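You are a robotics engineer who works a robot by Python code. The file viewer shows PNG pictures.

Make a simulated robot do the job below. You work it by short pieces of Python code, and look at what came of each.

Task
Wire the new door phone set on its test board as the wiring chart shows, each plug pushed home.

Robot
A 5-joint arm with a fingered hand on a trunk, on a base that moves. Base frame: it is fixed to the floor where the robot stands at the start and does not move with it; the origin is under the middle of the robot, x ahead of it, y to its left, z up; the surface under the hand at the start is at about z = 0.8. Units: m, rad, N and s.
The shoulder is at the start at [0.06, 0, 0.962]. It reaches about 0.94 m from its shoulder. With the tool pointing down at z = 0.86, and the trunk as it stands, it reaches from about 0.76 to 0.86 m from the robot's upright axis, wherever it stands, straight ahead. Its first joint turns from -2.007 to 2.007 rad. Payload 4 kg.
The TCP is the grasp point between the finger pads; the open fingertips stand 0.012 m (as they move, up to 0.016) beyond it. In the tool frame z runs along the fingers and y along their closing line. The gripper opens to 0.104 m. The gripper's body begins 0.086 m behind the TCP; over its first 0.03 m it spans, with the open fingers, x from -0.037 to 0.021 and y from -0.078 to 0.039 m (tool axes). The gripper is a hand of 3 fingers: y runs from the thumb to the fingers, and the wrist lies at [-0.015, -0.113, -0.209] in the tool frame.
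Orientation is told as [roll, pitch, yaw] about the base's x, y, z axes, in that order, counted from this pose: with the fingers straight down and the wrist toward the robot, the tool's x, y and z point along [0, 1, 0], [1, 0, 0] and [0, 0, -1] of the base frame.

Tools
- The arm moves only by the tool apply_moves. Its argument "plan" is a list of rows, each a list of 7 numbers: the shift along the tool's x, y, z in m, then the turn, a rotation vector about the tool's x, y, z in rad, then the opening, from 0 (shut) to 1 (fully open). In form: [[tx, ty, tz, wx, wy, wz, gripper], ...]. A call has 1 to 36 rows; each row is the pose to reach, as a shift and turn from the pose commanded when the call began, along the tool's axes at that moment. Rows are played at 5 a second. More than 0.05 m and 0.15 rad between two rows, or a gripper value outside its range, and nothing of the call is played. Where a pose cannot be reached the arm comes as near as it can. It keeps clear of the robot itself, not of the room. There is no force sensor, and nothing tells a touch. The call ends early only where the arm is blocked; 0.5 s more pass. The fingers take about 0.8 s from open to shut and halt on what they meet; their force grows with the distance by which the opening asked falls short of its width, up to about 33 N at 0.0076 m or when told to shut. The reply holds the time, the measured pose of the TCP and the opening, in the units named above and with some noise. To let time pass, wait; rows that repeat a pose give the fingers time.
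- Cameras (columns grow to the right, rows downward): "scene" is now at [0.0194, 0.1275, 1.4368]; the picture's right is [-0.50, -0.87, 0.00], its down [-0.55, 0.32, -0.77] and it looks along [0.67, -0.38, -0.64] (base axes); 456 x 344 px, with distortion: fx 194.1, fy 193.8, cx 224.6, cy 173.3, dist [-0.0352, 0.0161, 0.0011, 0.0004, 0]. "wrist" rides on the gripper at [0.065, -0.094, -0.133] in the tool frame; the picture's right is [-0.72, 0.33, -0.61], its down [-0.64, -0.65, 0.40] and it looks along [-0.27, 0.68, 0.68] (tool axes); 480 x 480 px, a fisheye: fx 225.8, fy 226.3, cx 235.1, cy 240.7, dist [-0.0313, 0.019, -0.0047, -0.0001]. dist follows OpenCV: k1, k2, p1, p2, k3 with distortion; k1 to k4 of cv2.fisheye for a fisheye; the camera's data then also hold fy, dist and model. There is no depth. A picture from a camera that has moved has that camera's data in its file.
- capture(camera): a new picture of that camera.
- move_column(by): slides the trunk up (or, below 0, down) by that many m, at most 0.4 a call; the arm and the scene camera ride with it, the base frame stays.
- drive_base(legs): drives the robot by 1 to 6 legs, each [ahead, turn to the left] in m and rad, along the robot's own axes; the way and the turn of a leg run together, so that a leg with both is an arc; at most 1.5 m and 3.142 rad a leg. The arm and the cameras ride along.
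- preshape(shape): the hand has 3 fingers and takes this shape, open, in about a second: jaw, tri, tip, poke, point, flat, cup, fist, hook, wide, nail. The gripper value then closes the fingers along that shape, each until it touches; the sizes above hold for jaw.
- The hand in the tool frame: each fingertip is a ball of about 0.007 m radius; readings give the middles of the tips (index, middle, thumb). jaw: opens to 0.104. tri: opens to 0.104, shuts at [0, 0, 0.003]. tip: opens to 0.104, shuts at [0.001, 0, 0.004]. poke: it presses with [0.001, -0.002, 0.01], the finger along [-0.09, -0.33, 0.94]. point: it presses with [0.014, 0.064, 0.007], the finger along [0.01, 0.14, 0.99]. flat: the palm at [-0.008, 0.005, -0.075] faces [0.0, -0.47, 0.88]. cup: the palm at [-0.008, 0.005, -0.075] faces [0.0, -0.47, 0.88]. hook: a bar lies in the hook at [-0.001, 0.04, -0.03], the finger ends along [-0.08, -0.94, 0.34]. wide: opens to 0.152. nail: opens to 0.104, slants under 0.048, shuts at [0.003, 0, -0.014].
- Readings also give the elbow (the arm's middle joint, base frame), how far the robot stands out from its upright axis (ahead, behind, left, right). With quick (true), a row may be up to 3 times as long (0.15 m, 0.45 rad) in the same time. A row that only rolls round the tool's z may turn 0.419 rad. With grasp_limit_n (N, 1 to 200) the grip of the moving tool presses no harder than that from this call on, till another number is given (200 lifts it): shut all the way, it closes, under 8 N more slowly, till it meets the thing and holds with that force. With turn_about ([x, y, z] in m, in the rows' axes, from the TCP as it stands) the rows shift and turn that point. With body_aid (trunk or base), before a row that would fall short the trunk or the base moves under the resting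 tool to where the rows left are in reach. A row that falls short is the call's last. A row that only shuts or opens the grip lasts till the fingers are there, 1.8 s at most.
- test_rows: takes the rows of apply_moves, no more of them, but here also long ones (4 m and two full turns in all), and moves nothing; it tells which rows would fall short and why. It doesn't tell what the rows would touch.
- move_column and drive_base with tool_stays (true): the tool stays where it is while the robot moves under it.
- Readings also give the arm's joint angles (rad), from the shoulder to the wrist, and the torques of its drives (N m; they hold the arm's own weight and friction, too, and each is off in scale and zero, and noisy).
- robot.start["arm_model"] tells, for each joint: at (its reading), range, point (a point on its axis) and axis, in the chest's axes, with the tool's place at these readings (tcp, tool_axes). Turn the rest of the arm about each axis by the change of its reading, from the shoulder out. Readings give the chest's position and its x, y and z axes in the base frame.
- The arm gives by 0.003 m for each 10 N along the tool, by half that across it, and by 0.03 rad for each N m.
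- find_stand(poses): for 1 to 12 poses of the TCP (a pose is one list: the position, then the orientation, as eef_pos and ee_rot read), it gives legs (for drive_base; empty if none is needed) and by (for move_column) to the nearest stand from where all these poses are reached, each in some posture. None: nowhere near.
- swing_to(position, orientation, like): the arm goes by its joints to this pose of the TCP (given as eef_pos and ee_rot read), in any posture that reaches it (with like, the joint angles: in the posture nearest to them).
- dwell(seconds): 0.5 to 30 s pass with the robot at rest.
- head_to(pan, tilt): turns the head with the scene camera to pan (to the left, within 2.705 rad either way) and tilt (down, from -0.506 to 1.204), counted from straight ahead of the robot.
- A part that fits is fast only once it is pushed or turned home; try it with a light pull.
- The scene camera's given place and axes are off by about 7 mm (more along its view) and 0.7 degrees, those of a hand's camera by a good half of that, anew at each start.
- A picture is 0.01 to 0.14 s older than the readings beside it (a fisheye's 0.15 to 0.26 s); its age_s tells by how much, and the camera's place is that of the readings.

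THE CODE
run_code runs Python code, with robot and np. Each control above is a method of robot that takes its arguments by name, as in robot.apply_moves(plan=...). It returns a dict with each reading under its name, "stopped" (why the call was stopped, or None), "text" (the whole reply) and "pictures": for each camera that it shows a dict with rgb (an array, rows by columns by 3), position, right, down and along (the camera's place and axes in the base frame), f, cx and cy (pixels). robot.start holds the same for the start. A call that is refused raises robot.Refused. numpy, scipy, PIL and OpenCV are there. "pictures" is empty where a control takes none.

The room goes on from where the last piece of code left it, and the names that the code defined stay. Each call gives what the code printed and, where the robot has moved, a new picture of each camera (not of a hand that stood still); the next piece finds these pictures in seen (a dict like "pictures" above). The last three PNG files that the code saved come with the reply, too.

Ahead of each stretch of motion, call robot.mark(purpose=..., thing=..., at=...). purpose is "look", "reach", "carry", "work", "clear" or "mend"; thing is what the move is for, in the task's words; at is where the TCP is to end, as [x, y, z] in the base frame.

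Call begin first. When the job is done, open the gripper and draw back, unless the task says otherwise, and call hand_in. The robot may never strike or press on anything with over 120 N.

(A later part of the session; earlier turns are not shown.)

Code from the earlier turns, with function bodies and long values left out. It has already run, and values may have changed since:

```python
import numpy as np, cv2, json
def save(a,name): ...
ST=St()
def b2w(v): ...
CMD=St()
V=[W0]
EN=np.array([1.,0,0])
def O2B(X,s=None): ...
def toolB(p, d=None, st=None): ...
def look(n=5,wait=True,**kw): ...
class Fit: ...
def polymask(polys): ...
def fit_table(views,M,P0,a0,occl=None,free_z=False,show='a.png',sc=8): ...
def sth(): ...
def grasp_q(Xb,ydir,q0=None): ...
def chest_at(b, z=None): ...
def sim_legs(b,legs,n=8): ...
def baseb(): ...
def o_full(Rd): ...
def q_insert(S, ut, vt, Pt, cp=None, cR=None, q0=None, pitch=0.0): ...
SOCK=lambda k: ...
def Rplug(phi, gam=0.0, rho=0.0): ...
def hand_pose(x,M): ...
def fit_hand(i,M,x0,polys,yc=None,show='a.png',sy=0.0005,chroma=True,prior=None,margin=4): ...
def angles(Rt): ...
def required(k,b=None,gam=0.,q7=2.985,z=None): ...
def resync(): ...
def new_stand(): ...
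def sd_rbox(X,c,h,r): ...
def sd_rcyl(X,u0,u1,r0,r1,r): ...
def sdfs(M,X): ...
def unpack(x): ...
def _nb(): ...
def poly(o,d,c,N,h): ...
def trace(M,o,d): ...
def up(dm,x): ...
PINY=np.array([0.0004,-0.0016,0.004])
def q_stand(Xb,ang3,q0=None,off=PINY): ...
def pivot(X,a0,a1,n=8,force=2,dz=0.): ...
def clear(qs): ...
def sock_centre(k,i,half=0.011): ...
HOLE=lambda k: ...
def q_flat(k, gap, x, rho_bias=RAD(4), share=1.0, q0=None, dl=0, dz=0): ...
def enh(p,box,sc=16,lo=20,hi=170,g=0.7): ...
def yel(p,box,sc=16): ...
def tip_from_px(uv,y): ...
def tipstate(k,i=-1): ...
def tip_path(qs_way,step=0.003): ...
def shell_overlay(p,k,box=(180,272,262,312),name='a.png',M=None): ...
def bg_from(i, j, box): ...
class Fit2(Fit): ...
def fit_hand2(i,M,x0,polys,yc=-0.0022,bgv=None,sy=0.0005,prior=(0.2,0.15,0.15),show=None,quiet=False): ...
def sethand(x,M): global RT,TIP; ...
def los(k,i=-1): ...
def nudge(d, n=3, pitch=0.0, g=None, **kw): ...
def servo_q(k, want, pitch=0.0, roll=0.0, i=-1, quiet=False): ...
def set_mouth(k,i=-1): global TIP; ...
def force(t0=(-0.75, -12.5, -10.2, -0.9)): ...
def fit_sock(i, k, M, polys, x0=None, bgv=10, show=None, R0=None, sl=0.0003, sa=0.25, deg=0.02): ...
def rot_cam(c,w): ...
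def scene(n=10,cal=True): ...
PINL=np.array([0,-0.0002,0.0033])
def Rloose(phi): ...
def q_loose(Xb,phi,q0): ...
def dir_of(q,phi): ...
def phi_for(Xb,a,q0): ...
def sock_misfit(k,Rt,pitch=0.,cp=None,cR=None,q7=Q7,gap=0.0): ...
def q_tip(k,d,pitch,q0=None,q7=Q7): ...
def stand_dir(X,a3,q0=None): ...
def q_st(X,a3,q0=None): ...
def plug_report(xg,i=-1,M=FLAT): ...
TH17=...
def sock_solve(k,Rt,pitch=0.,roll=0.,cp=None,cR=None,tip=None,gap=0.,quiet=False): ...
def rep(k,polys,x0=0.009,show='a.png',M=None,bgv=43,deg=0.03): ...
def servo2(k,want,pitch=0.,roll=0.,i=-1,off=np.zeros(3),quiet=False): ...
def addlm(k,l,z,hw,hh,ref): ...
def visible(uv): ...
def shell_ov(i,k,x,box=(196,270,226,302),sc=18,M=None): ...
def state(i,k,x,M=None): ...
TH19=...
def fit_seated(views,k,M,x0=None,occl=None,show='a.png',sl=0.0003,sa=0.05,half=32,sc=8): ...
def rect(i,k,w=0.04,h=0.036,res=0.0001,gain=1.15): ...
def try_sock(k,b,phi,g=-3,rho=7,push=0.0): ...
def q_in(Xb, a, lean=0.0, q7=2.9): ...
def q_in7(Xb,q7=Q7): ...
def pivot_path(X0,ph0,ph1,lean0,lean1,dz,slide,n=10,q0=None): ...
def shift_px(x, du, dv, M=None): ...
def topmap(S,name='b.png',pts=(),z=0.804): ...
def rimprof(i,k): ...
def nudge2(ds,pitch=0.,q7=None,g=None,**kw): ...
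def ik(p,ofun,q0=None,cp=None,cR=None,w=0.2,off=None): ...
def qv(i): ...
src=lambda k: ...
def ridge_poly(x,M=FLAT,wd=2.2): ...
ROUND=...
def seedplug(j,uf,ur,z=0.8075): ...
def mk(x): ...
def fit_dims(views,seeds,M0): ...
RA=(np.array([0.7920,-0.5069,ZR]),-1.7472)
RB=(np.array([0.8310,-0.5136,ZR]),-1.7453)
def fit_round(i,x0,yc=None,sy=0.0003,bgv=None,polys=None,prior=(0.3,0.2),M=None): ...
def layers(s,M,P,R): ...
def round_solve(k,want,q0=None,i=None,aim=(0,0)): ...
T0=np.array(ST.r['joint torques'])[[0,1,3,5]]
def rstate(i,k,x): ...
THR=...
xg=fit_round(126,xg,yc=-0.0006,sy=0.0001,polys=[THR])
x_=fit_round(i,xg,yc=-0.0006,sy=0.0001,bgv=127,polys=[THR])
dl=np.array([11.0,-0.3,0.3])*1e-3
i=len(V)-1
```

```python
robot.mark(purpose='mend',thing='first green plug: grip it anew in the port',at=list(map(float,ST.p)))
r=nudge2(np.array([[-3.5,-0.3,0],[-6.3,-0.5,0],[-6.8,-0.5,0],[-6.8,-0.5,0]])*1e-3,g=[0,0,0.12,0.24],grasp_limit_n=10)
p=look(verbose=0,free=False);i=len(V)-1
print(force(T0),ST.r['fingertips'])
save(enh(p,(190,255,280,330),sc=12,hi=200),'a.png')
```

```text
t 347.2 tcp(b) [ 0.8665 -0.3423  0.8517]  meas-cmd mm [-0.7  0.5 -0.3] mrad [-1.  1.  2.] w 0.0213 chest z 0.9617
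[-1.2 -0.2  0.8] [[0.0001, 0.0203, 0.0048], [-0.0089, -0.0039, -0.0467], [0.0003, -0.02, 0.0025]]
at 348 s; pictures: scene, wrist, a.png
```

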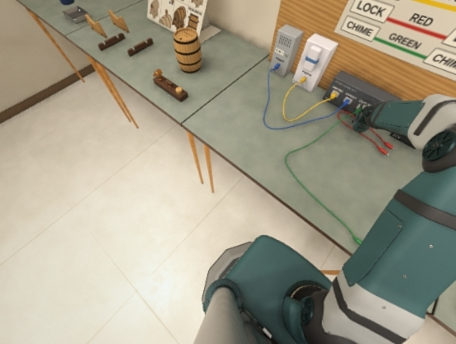

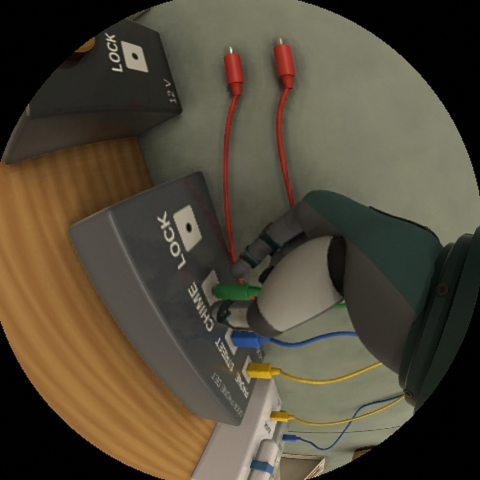

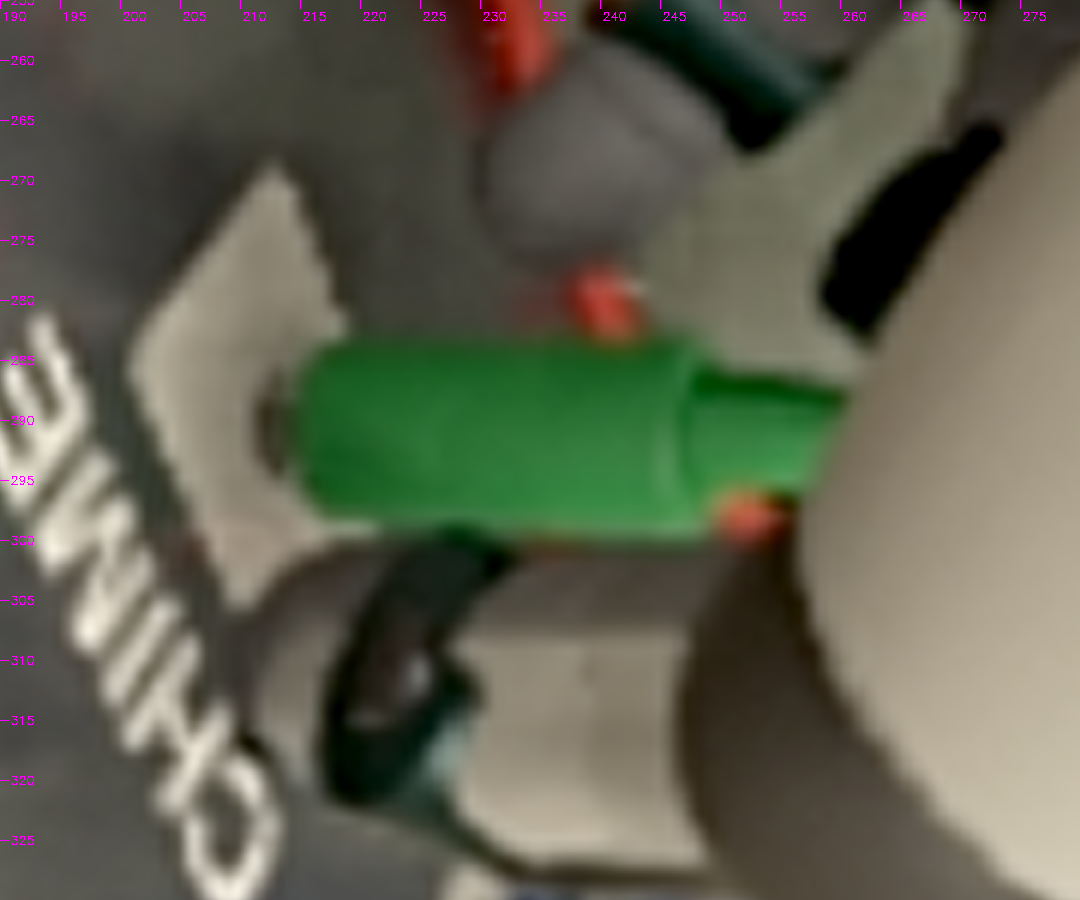

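```python
TH24=[(208,312),(210,305),(215,300),(223,299),(228,297.5),(234,299.5),(256,299),(257,288),(264,278),(280,278),(280,345),(205,345)]
xk=fit_sock(i,'hC',ROUND,[TH24],x0=[0.0045,0,0,0,0,0],bgv=127,show='a.png',sl=0.00005,deg=0.02)
xk2=fit_sock(i,'hC',ROUND,[TH24],x0=[0.0045,0,0,0,0,0],bgv=127,show=None,sl=0.00005,deg=0.3)
print(PINY,PINL);tp,tR=toolB(p);print(tR.round(3))
for j in (127,129,130,131,132):
    tp,tR=toolB(V[j]);t=V[j]['tips'];print(j,'index',((tp+tR@t[0]-HOLE('hC'))*1e3).round(1),'thumb',((tp+tR@t[2]-HOLE('hC'))*1e3).round(1),'lag',((O2B(V[j]['cp'])-tp)*1e3).round(1))
```

```text
v 132 depth 4.7 off l,z [0. 0.] roll,pitch(+down),yaw [ 0.1  1.9 -2.5] rms 0.76 pinch in plug [-10.8   2.2   2.5] pinch-hole [-15.4  -1.8   2.7]
v 132 depth 4.7 off l,z [0. 0.] roll,pitch(+down),yaw [ 0.1  2.  -2.4] rms 0.76 pinch in plug [-10.8   2.2   2.5] pinch-hole [-15.4  -1.8   2.7]
[ 0.0004 -0.0016  0.004 ] [ 0.     -0.0002  0.0033]
[[ 0.455 -0.103  0.885]
 [-0.871 -0.258  0.417]
 [ 0.186 -0.96  -0.207]]
127 index [-41.5  -3.5 -10.9] thumb [-40.3   1.5  12. ] lag [ 0.8 -0.9  0. ]
129 index [-27.6  -4.8  -9.2] thumb [-26.2   1.1  13.6] lag [ 0.9  0.4 -0.2]
130 index [-22.6  -5.5 -10.6] thumb [-20.7   0.4  10.3] lag [ 1.7 -0.3  0.7]
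131 index [-14.1  -8.1  -4.2] thumb [-15.4  -6.3   6.2] lag [ 5.3  2.7 -0.7]
132 index [-17.1  -6.9 -18.6] thumb [-14.9   2.4  20.7] lag [ 0.2 -0.5 -0.4]
at 348 s; pictures: a.png
```

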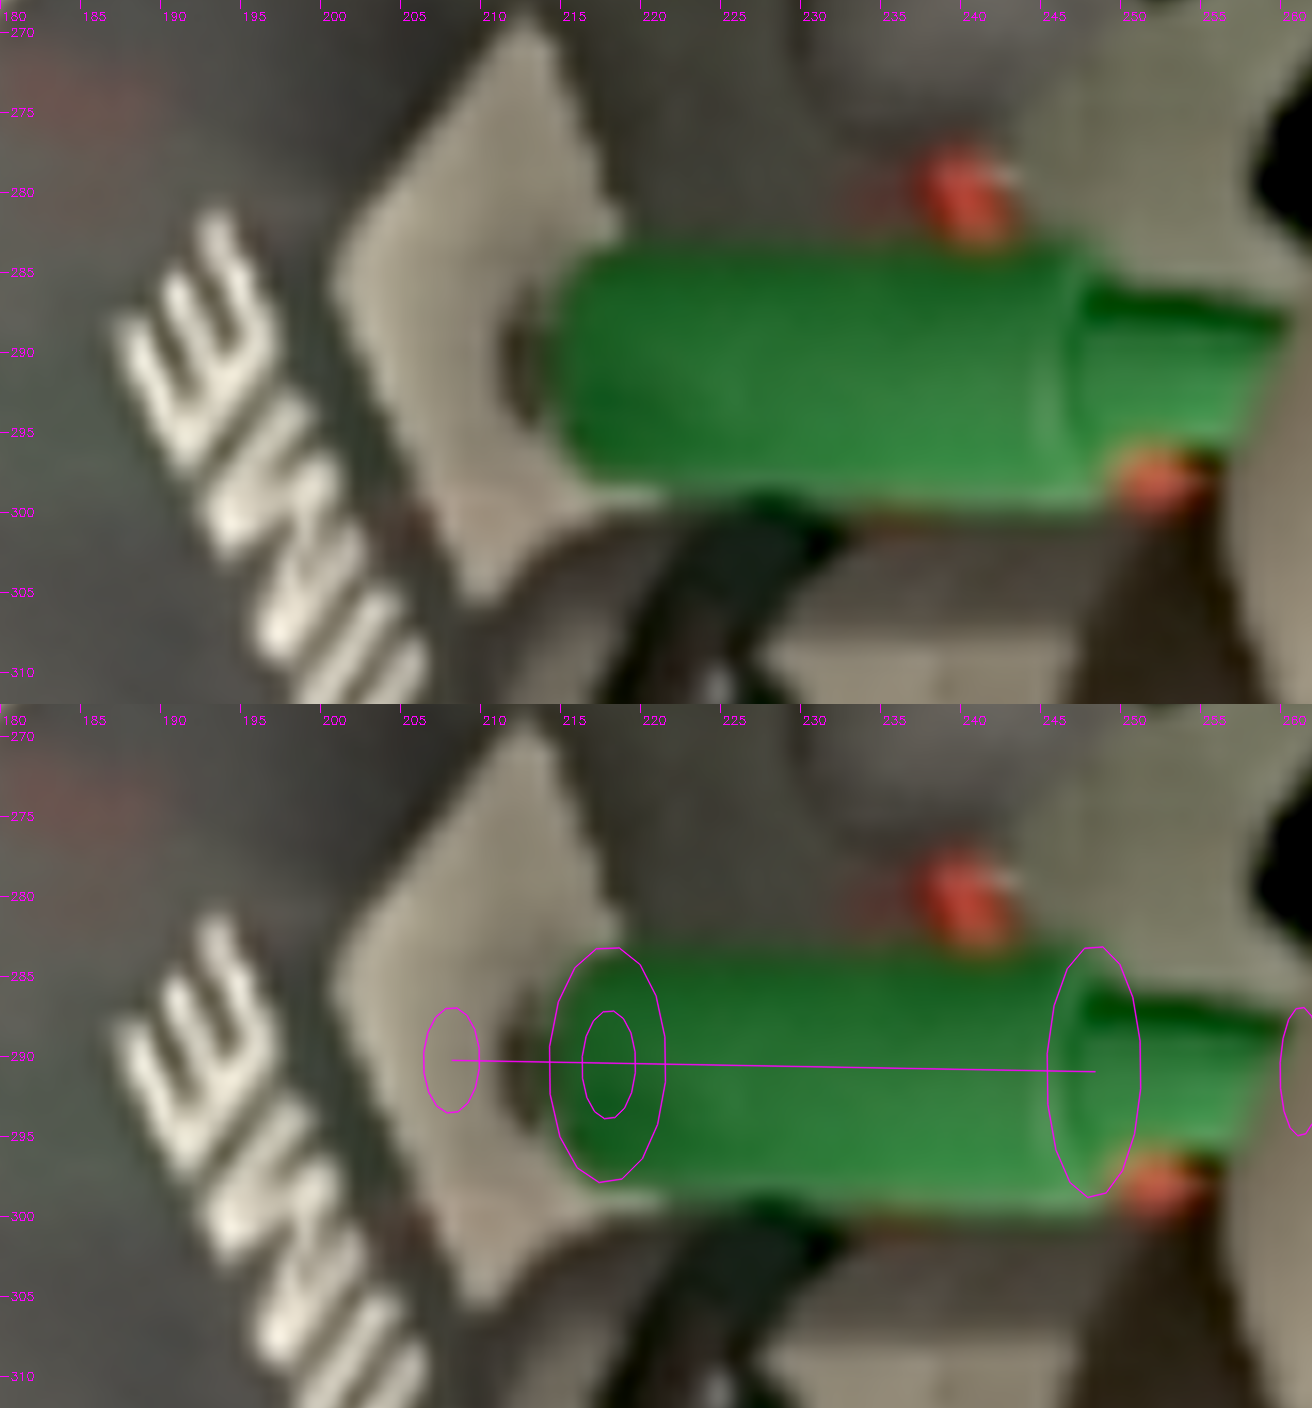

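```python
tp,tR=toolB(V[-1]);cur=tp+tR@PINL-HOLE('hC');print(cur*1e3)
dl=np.array([-0.0236,0.0016,0.0002])-cur;print(dl*1e3)
r=nudge2([dl*0.5,dl],g=[0.22,0.17])
p=look(verbose=0,free=False);i=len(V)-1
xk=fit_sock(i,'hC',ROUND,[TH17],x0=[0.0045,0,0,0,0,0],bgv=127,show='a.png',sl=0.00005,deg=0.02)
def tipsrep(k,j=-1):
    tp,tR=toolB(V[j]);t=V[j]['tips'];a=(tp+tR@t[0]-HOLE(k))*1e3;b=(tp+tR@t[2]-HOLE(k))*1e3;v=b-a;v/=np.linalg.norm(v[1:])
    print('PINL',((tp+tR@PINL-HOLE(k))*1e3).round(1),'index',a.round(1),'thumb',b.round(1),'line left of axis %.1f'%(a[1]*v[2]-a[2]*v[1]),'lag',((O2B(V[j]['cp'])-tp)*1e3).round(1))
tipsrep('hC')
```

```text
[-16.35655391  -2.13401807   1.42590969]
[-7.24344609  3.73401807 -1.22590969]
t 348.6 tcp(b) [ 0.8602 -0.3382  0.8514]  meas-cmd mm [0.3 0.8 0.6] mrad [-2.  2.  2.] w 0.0190 chest z 0.9617
v 133 depth 5.2 off l,z [0. 0.] roll,pitch(+down),yaw [ 0.4  0.9 -3.8] rms 0.50 pinch in plug [-19.    2.3   0.2] pinch-hole [-23.    1.3   2.7]
PINL [-23.9   1.    1.4] index [-24.8  -3.1 -15.6] thumb [-22.3   5.   18.5] line left of axis 0.6 lag [ 0.5  0.1 -1.6]
at 349 s; pictures: scene, wrist, a.png
```

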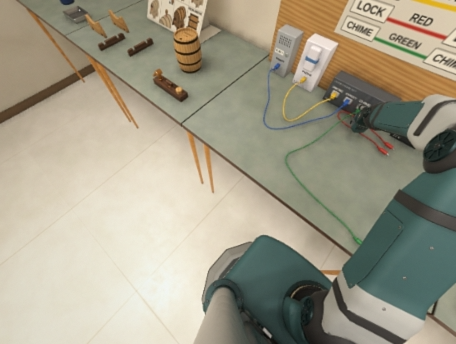

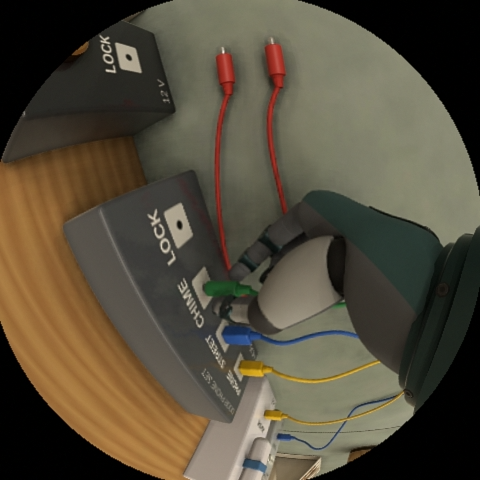

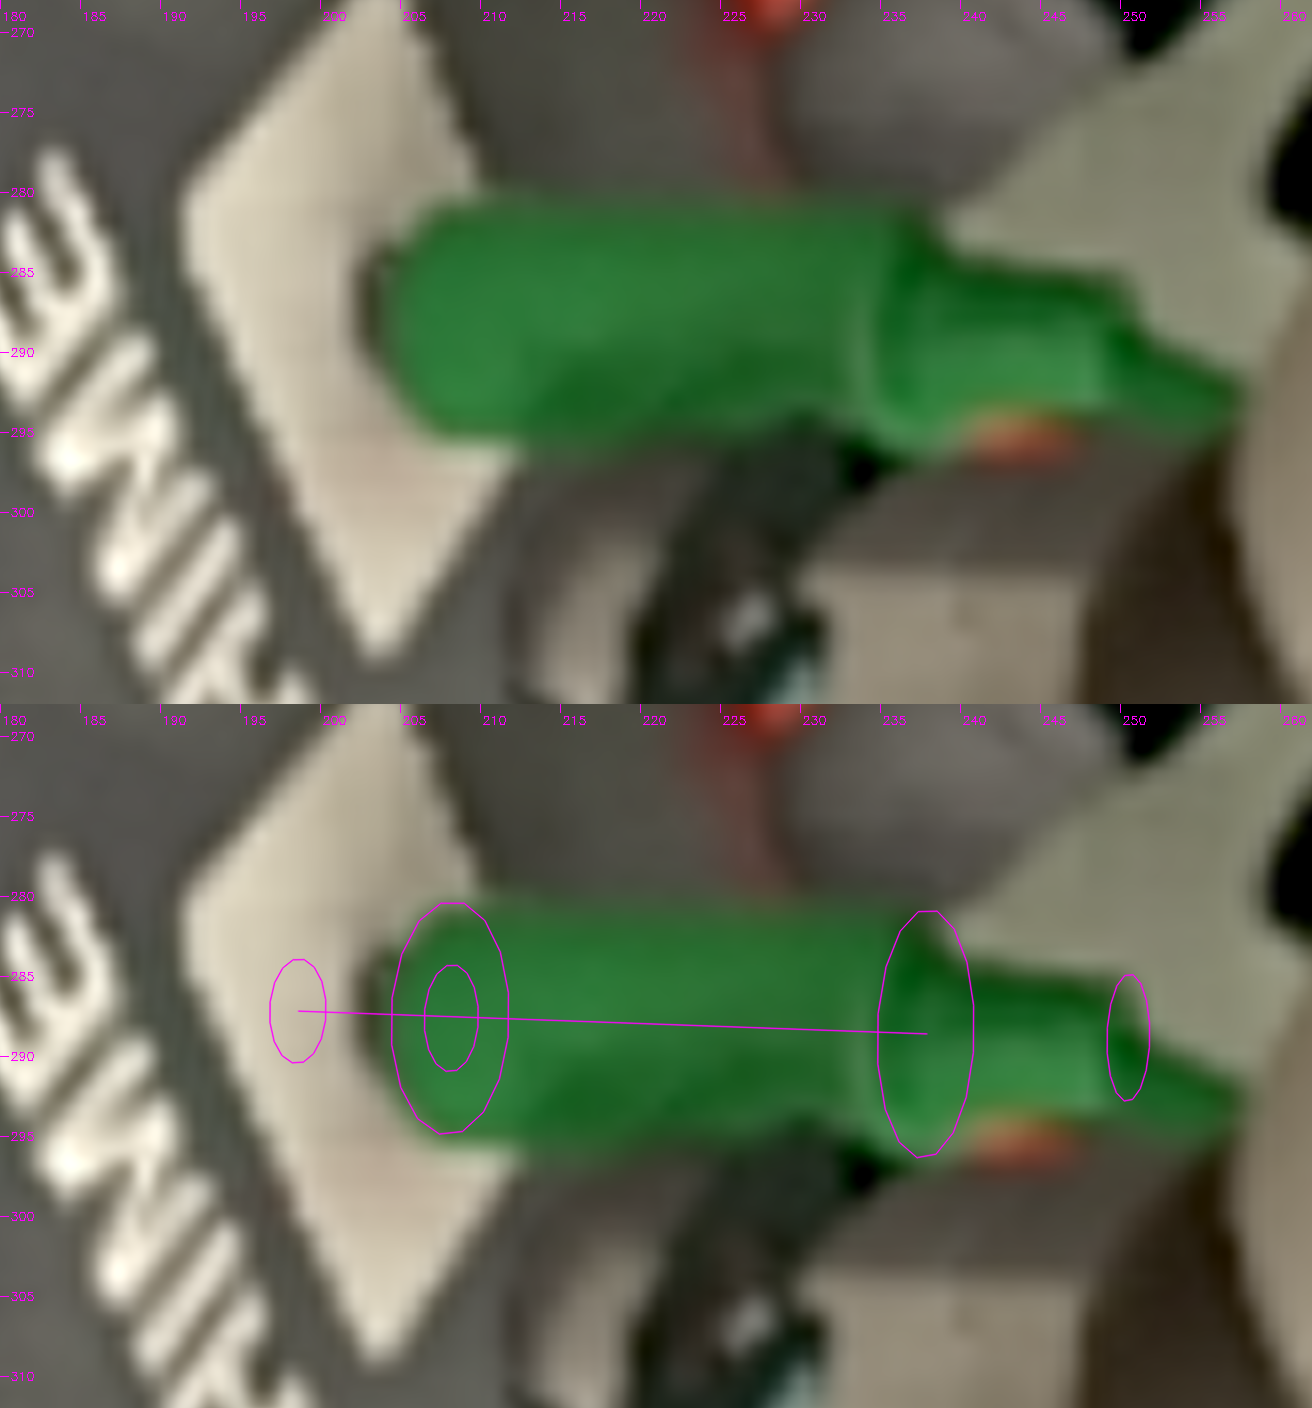

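```python
dl=np.array([0.0,0.0015,-0.0006])
r=nudge2([dl,dl,dl],g=[0.15,0.15,0.0],grasp_limit_n=200)
p=look(verbose=0,free=False);i=len(V)-1
print(force(T0));tipsrep('hC')
xk=fit_sock(i,'hC',ROUND,[THR],x0=[0.0045,0,0,0,0,0],bgv=127,show='a.png',sl=0.00005,deg=0.02)
```

```text
t 350.8 tcp(b) [ 0.8607 -0.3375  0.8526]  meas-cmd mm [0.7 0.  2.4] mrad [1. 2. 0.] w 0.0037 chest z 0.9617
[-1.3  0.1  1. ]
PINL [-22.8   2.8  -0.3] index [-22.3  -0.6 -10.3] thumb [-22.1   4.9   9.2] line left of axis 2.2 lag [-0.6 -0.2 -0.4]
v 134 depth 5.8 off l,z [0. 0.] roll,pitch(+down),yaw [ 0.  -0.7 -1.8] rms 0.52 pinch in plug [-18.4   1.2  -2.4] pinch-hole [-21.8   3.1   1. ]
at 351 s; pictures: scene, wrist, a.png
```

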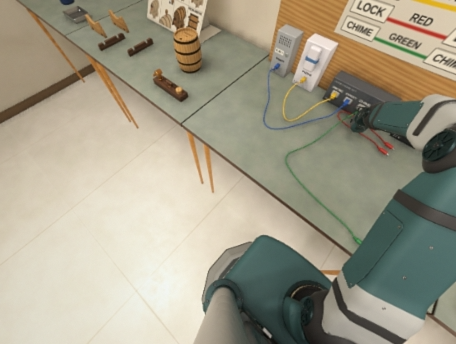

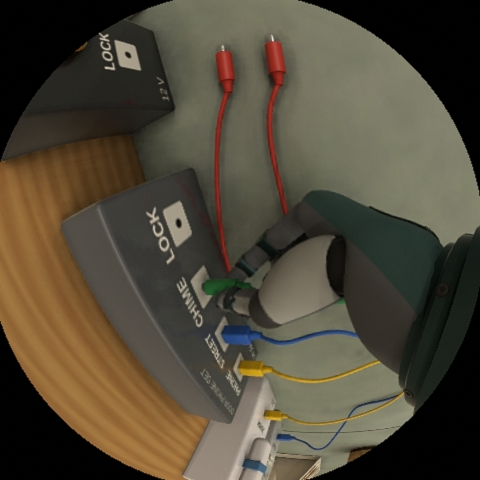

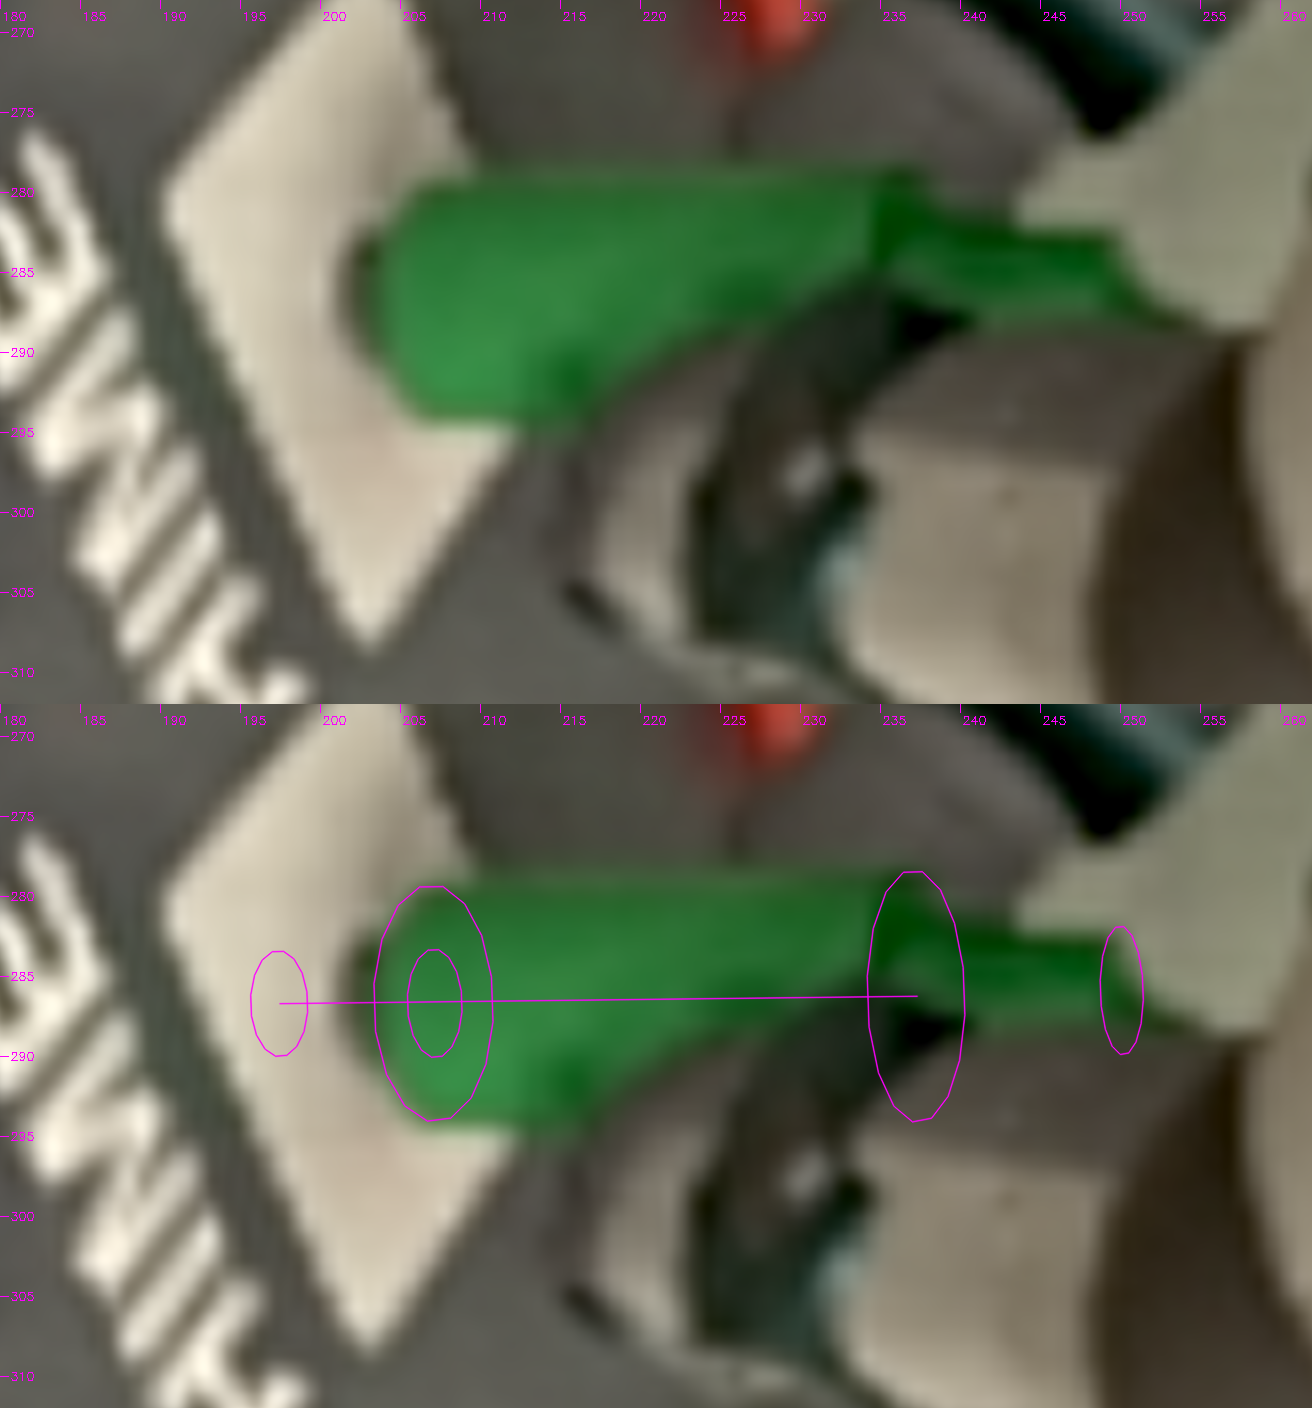

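```python
robot.mark(purpose='work',thing='first green plug home in hub CHIME',at=list(map(float,ST.p+b2w(EN*0.004))))
dl=np.array([12.0,-1.0,0.3])*1e-3
r=nudge2([dl*s for s in (0.2,0.45,0.7,0.88,1)],g=0.0)
p=look(verbose=0,free=False);i=len(V)-1
print(force(T0));tipsrep('hC')
xk=fit_sock(i,'hC',ROUND,[THR],x0=[0.008,0,0,0,0,0],bgv=127,show='a.png',sl=0.00005,deg=0.02)
```

```text
t 352.8 tcp(b) [ 0.8667 -0.3384  0.8498]  meas-cmd mm [-5.3  0.3 -0.7] mrad [-4.  3.  5.] w 0.0039 chest z 0.9624
[14.8  1.9 -0. ]
PINL [-16.9   1.5  -1.7] index [-16.4  -2.  -11.7] thumb [-18.7   6.1   5.8] line left of axis 3.1 lag [5.5 0.1 1.3]
v 135 depth 8.6 off l,z [-0. -0.] roll,pitch(+down),yaw [ 0.  -1.1  1.8] rms 0.63 pinch in plug [-15.3  -0.2  -2.3] pinch-hole [-16.    1.8  -0.5]
at 353 s; pictures: scene, wrist, a.png
```

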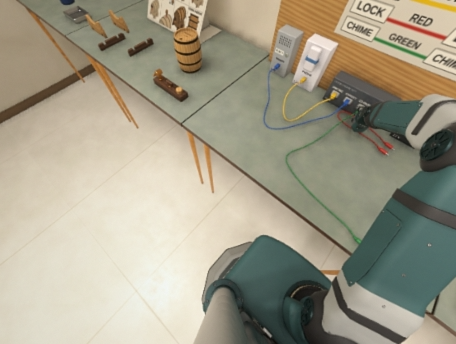

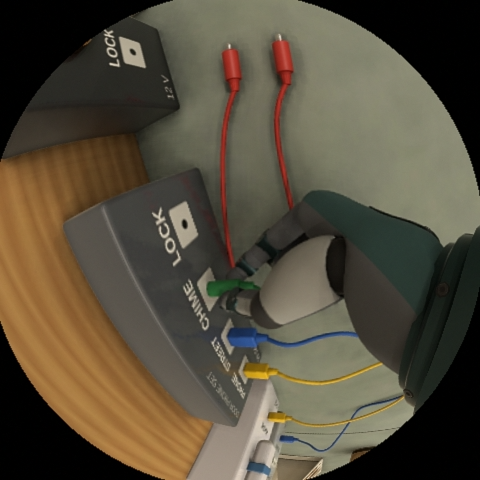

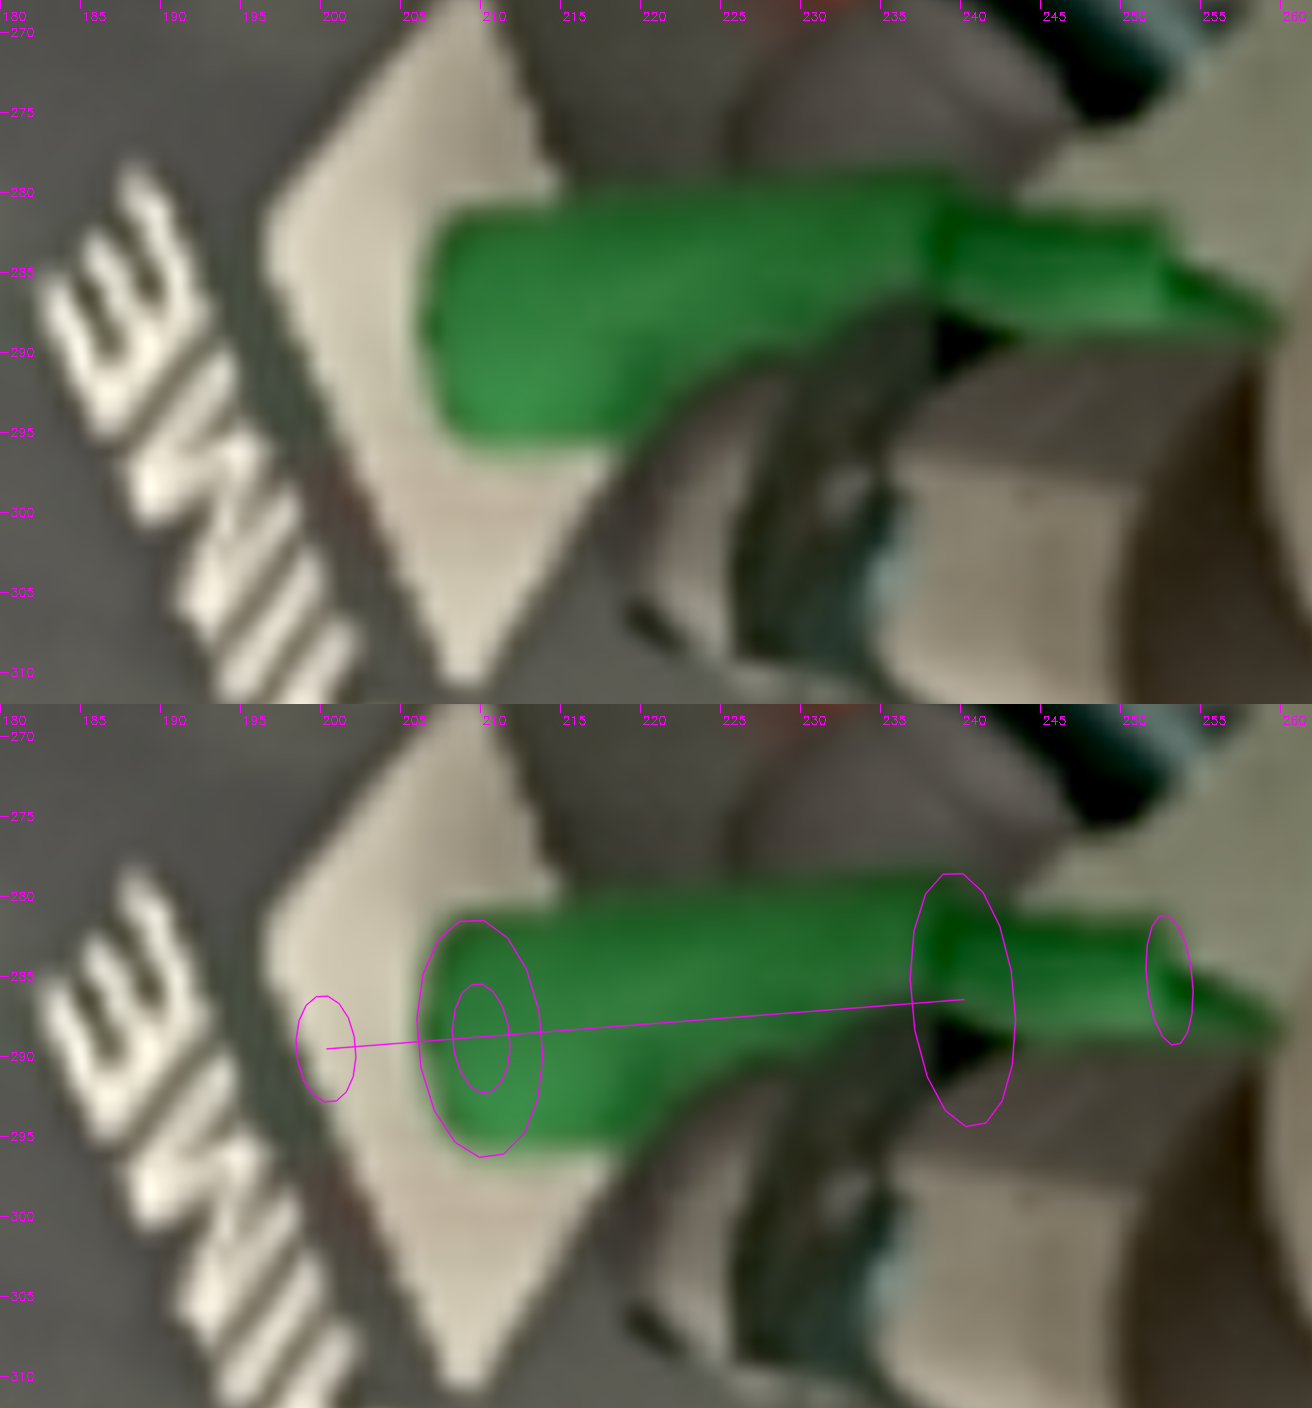

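```python
dl=np.array([6.0,-1.8,1.2])*1e-3
r=nudge2([dl*s for s in (0.35,0.7,1)],g=0.0)
p=look(verbose=0,free=False);i=len(V)-1
print(force(T0));tipsrep('hC')
xk=fit_sock(i,'hC',ROUND,[THR],x0=[0.0086,0,0,0,0,0],bgv=127,show='a.png',sl=0.00005,deg=0.02)
save(np.hstack([rect(j,'hC',w=0.04,h=0.036,res=0.0001,gain=1.3) for j in (134,135,i)]),'b.png')
```

```text
t 354.0 tcp(b) [ 0.868  -0.3382  0.8499]  meas-cmd mm [-10.    2.3  -1.8] mrad [-3.  5.  5.] w 0.0040 chest z 0.9622
[22.9  2.3 -0.8]
PINL [-15.1   0.9  -0.1] index [-14.7  -2.4 -10.9] thumb [-16.8   5.9   6.8] line left of axis 2.5 lag [ 9.7 -1.1  0.8]
v 136 depth 8.8 off l,z [ 0. -0.] roll,pitch(+down),yaw [-0.  -1.1  3.1] rms 0.66 pinch in plug [-13.5   1.5  -2. ] pinch-hole [-14.2   1.2   1.2]
at 355 s; pictures: scene, wrist, a.png, b.png
```

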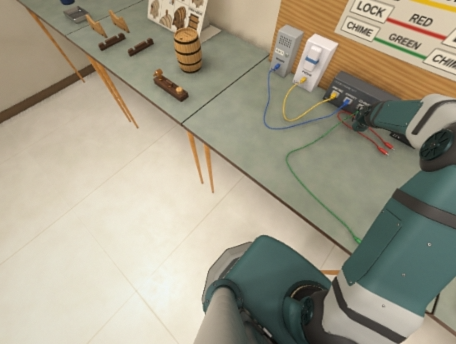

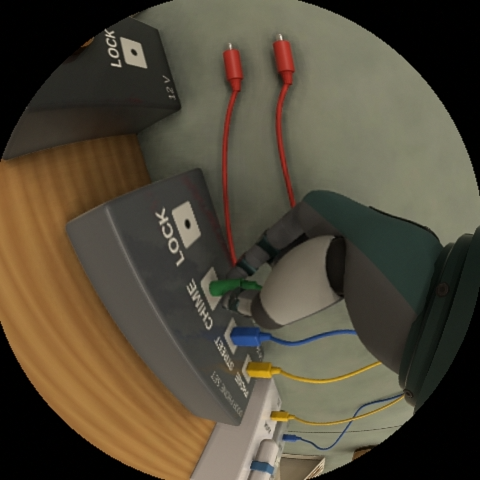

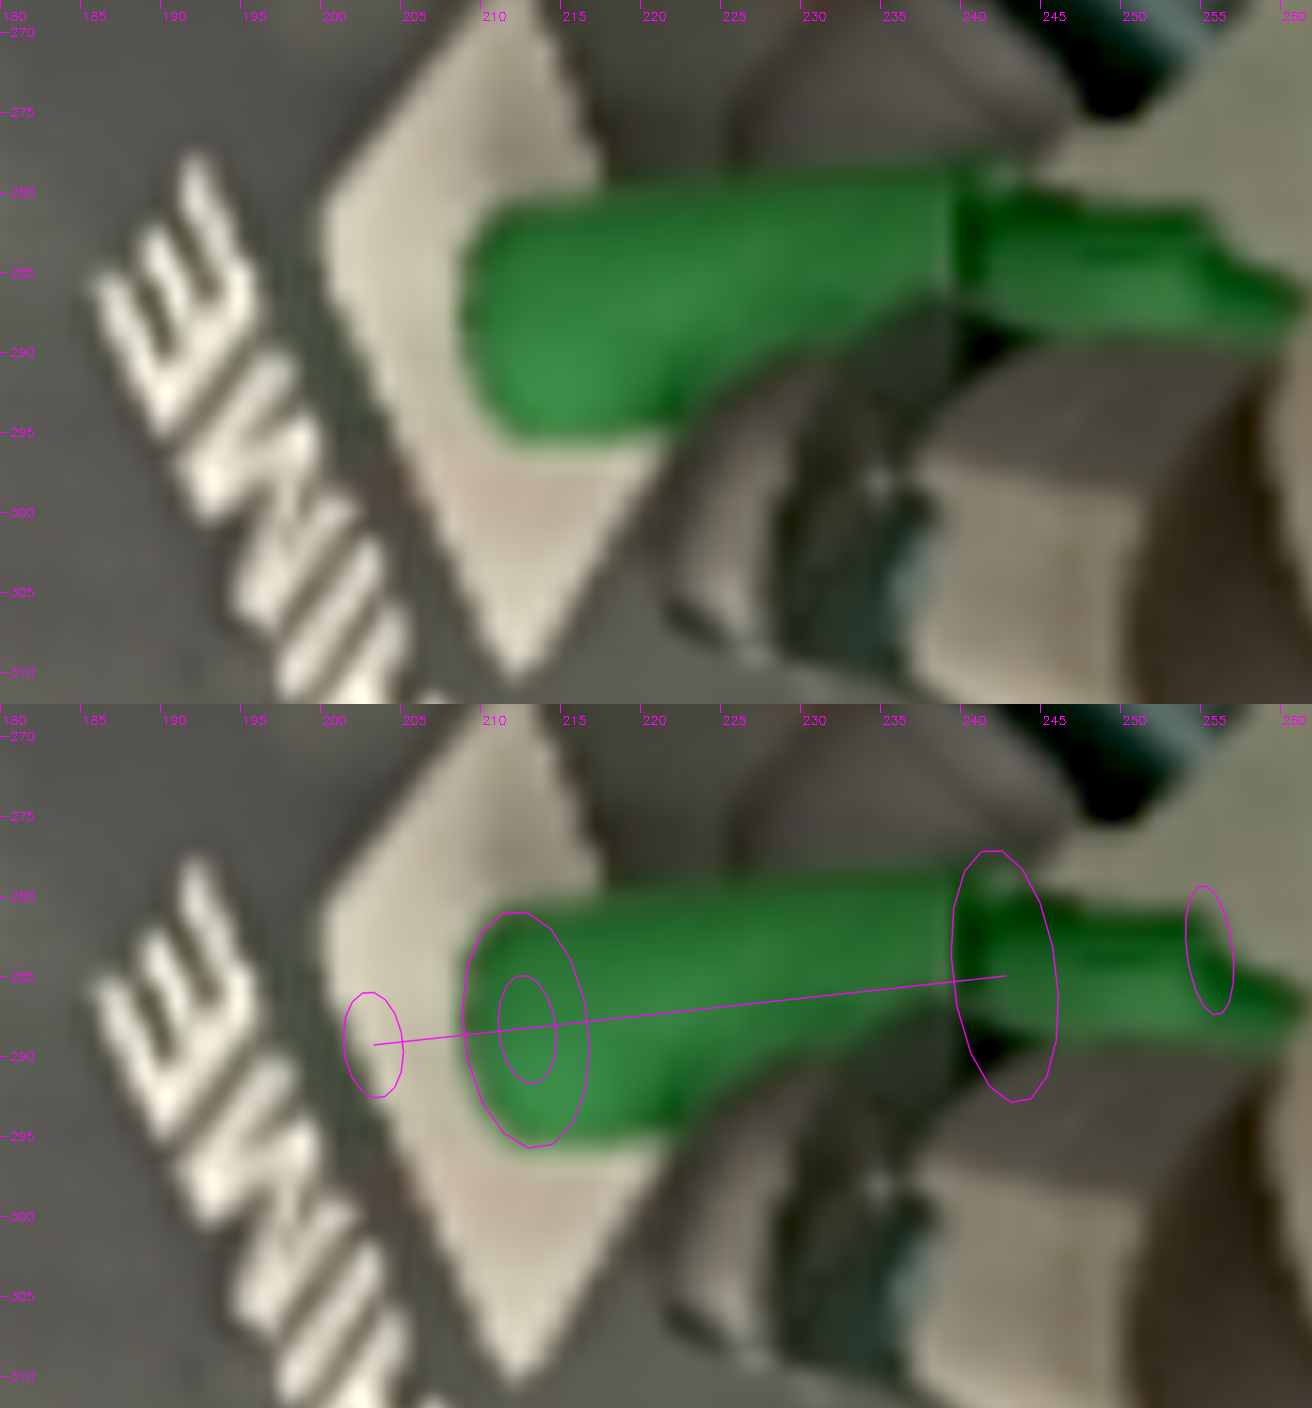

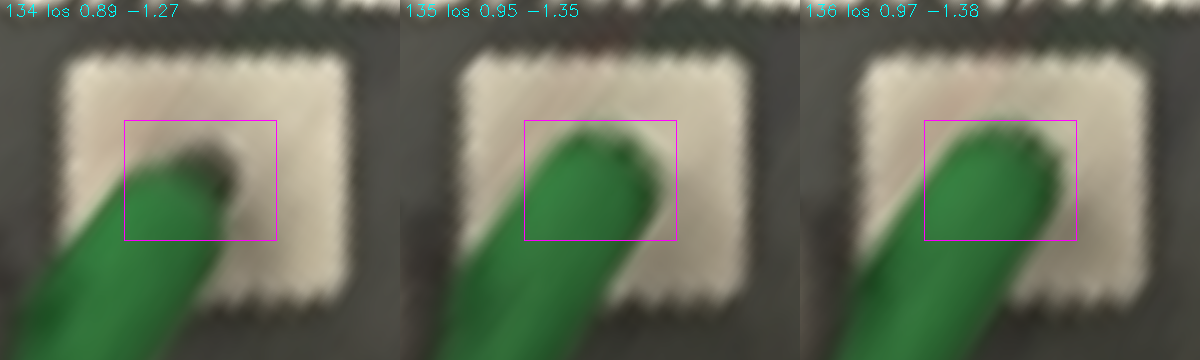

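```python
dl=np.array([-15.0,2.3,-0.8])*1e-3
r=nudge2([dl*s for s in (0.35,0.7,0.9,1)],g=0.0)
p=look(verbose=0,free=False);i=len(V)-1
print(force(T0));tipsrep('hC')
xk=fit_sock(i,'hC',ROUND,[THR],x0=[0.0086,0,0,0,0,0],bgv=127,show=None,sl=0.00005,deg=0.02)
save(np.hstack([rect(j,'hC',w=0.04,h=0.036,res=0.0001,gain=1.3) for j in (135,136,i)]),'b.png')
```

```text
t 355.6 tcp(b) [ 0.8651 -0.339   0.8505]  meas-cmd mm [ 2.1 -0.9 -0.4] mrad [-2.  2. -5.] w 0.0043 chest z 0.9618
[-6.9  1.5  1.2]
PINL [-17.5   2.6  -0.6] index [-17.   -0.7 -11.5] thumb [-18.9   5.8   7.6] line left of axis 3.0 lag [-2.9 -0.6  0.6]
v 137 depth 8.9 off l,z [ 0. -0.] roll,pitch(+down),yaw [ 0.1 -0.9  0.4] rms 0.63 pinch in plug [-16.2   0.9  -3. ] pinch-hole [-16.6   2.9   0.6]
at 356 s; pictures: scene, wrist, b.png
```

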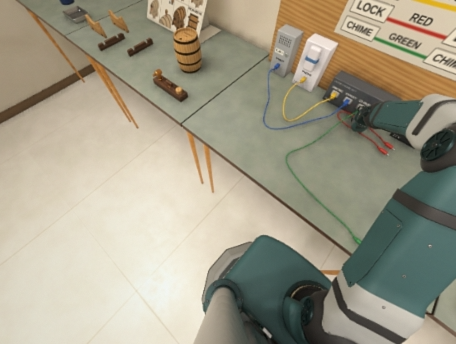

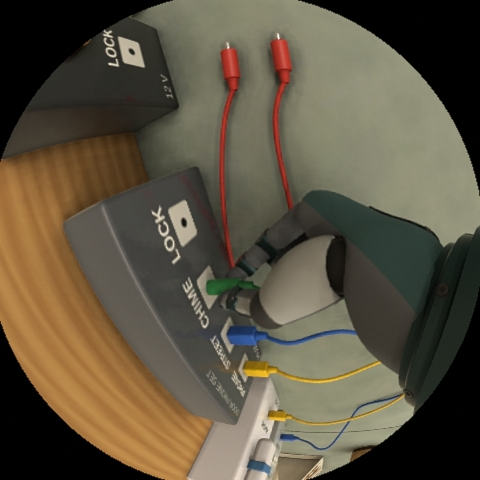

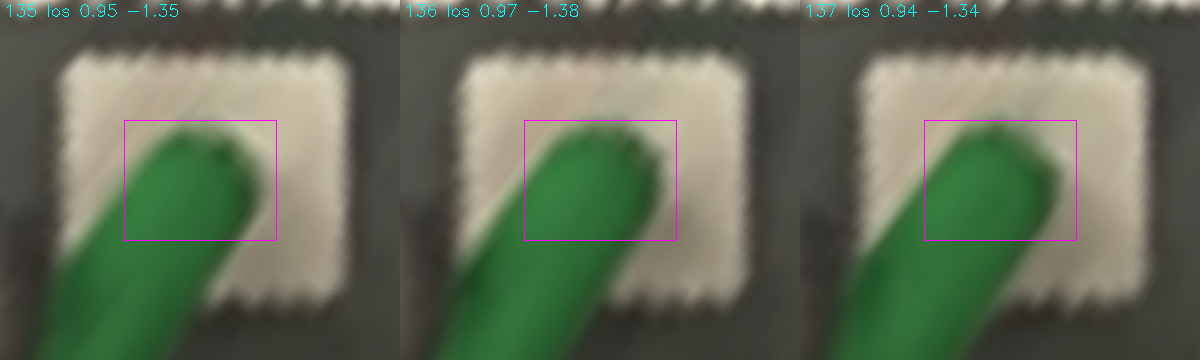

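```python
tp,tR=toolB(V[-1]);zb=tR[:,2].copy();zb[2]=0;zb/=np.linalg.norm(zb)
robot.mark(purpose='clear',thing='green plug in hub CHIME',at=list(map(float,CMD.p+b2w(-zb*0.045))))
o=np.array([0.0035,-0.001,0])
ds=[o,o,o,o-zb*0.006+[0,-0.001,0],o-zb*0.02+[0,-0.006,0.002],o-zb*0.038+[0,-0.018,0.008]]
r=nudge2(np.array(ds),g=[0,0.12,0.2,0.2,0.2,0.2])
p=look(verbose=0);i=len(V)-1
fit_seated([i],'hC',ROUND,occl={i:polymask([TH19])},show='a.png',sa=0.03)
RA=fit_table([i],ROUND,*RA,show=None);RB=fit_table([i],ROUND,*RB,show=None)
save(np.hstack([enh(V[126],(214,100,254,140),sc=10,hi=230),enh(V[124],(357,172,397,212),sc=10,hi=230),enh(V[104],(351,98,391,138),sc=10,hi=230)]),'b.png')
```

```text
t 358.4 tcp(b) [ 0.832  -0.3712  0.8596]  meas-cmd mm [0.2 2.  0.7] mrad [-1. -0. -2.] w 0.0201 chest z 0.9618
[138] depth 8.74 off l,z [0.04 0.03] angles [-0.1  0.4 -0.4] rms 0.54
plug front [ 0.7923 -0.5071  0.808 ] dir -100.0 rms 0.50
plug front [ 0.8313 -0.5139  0.808 ] dir -99.8 rms 0.52
at 359 s; pictures: scene, wrist, a.png, b.png
```

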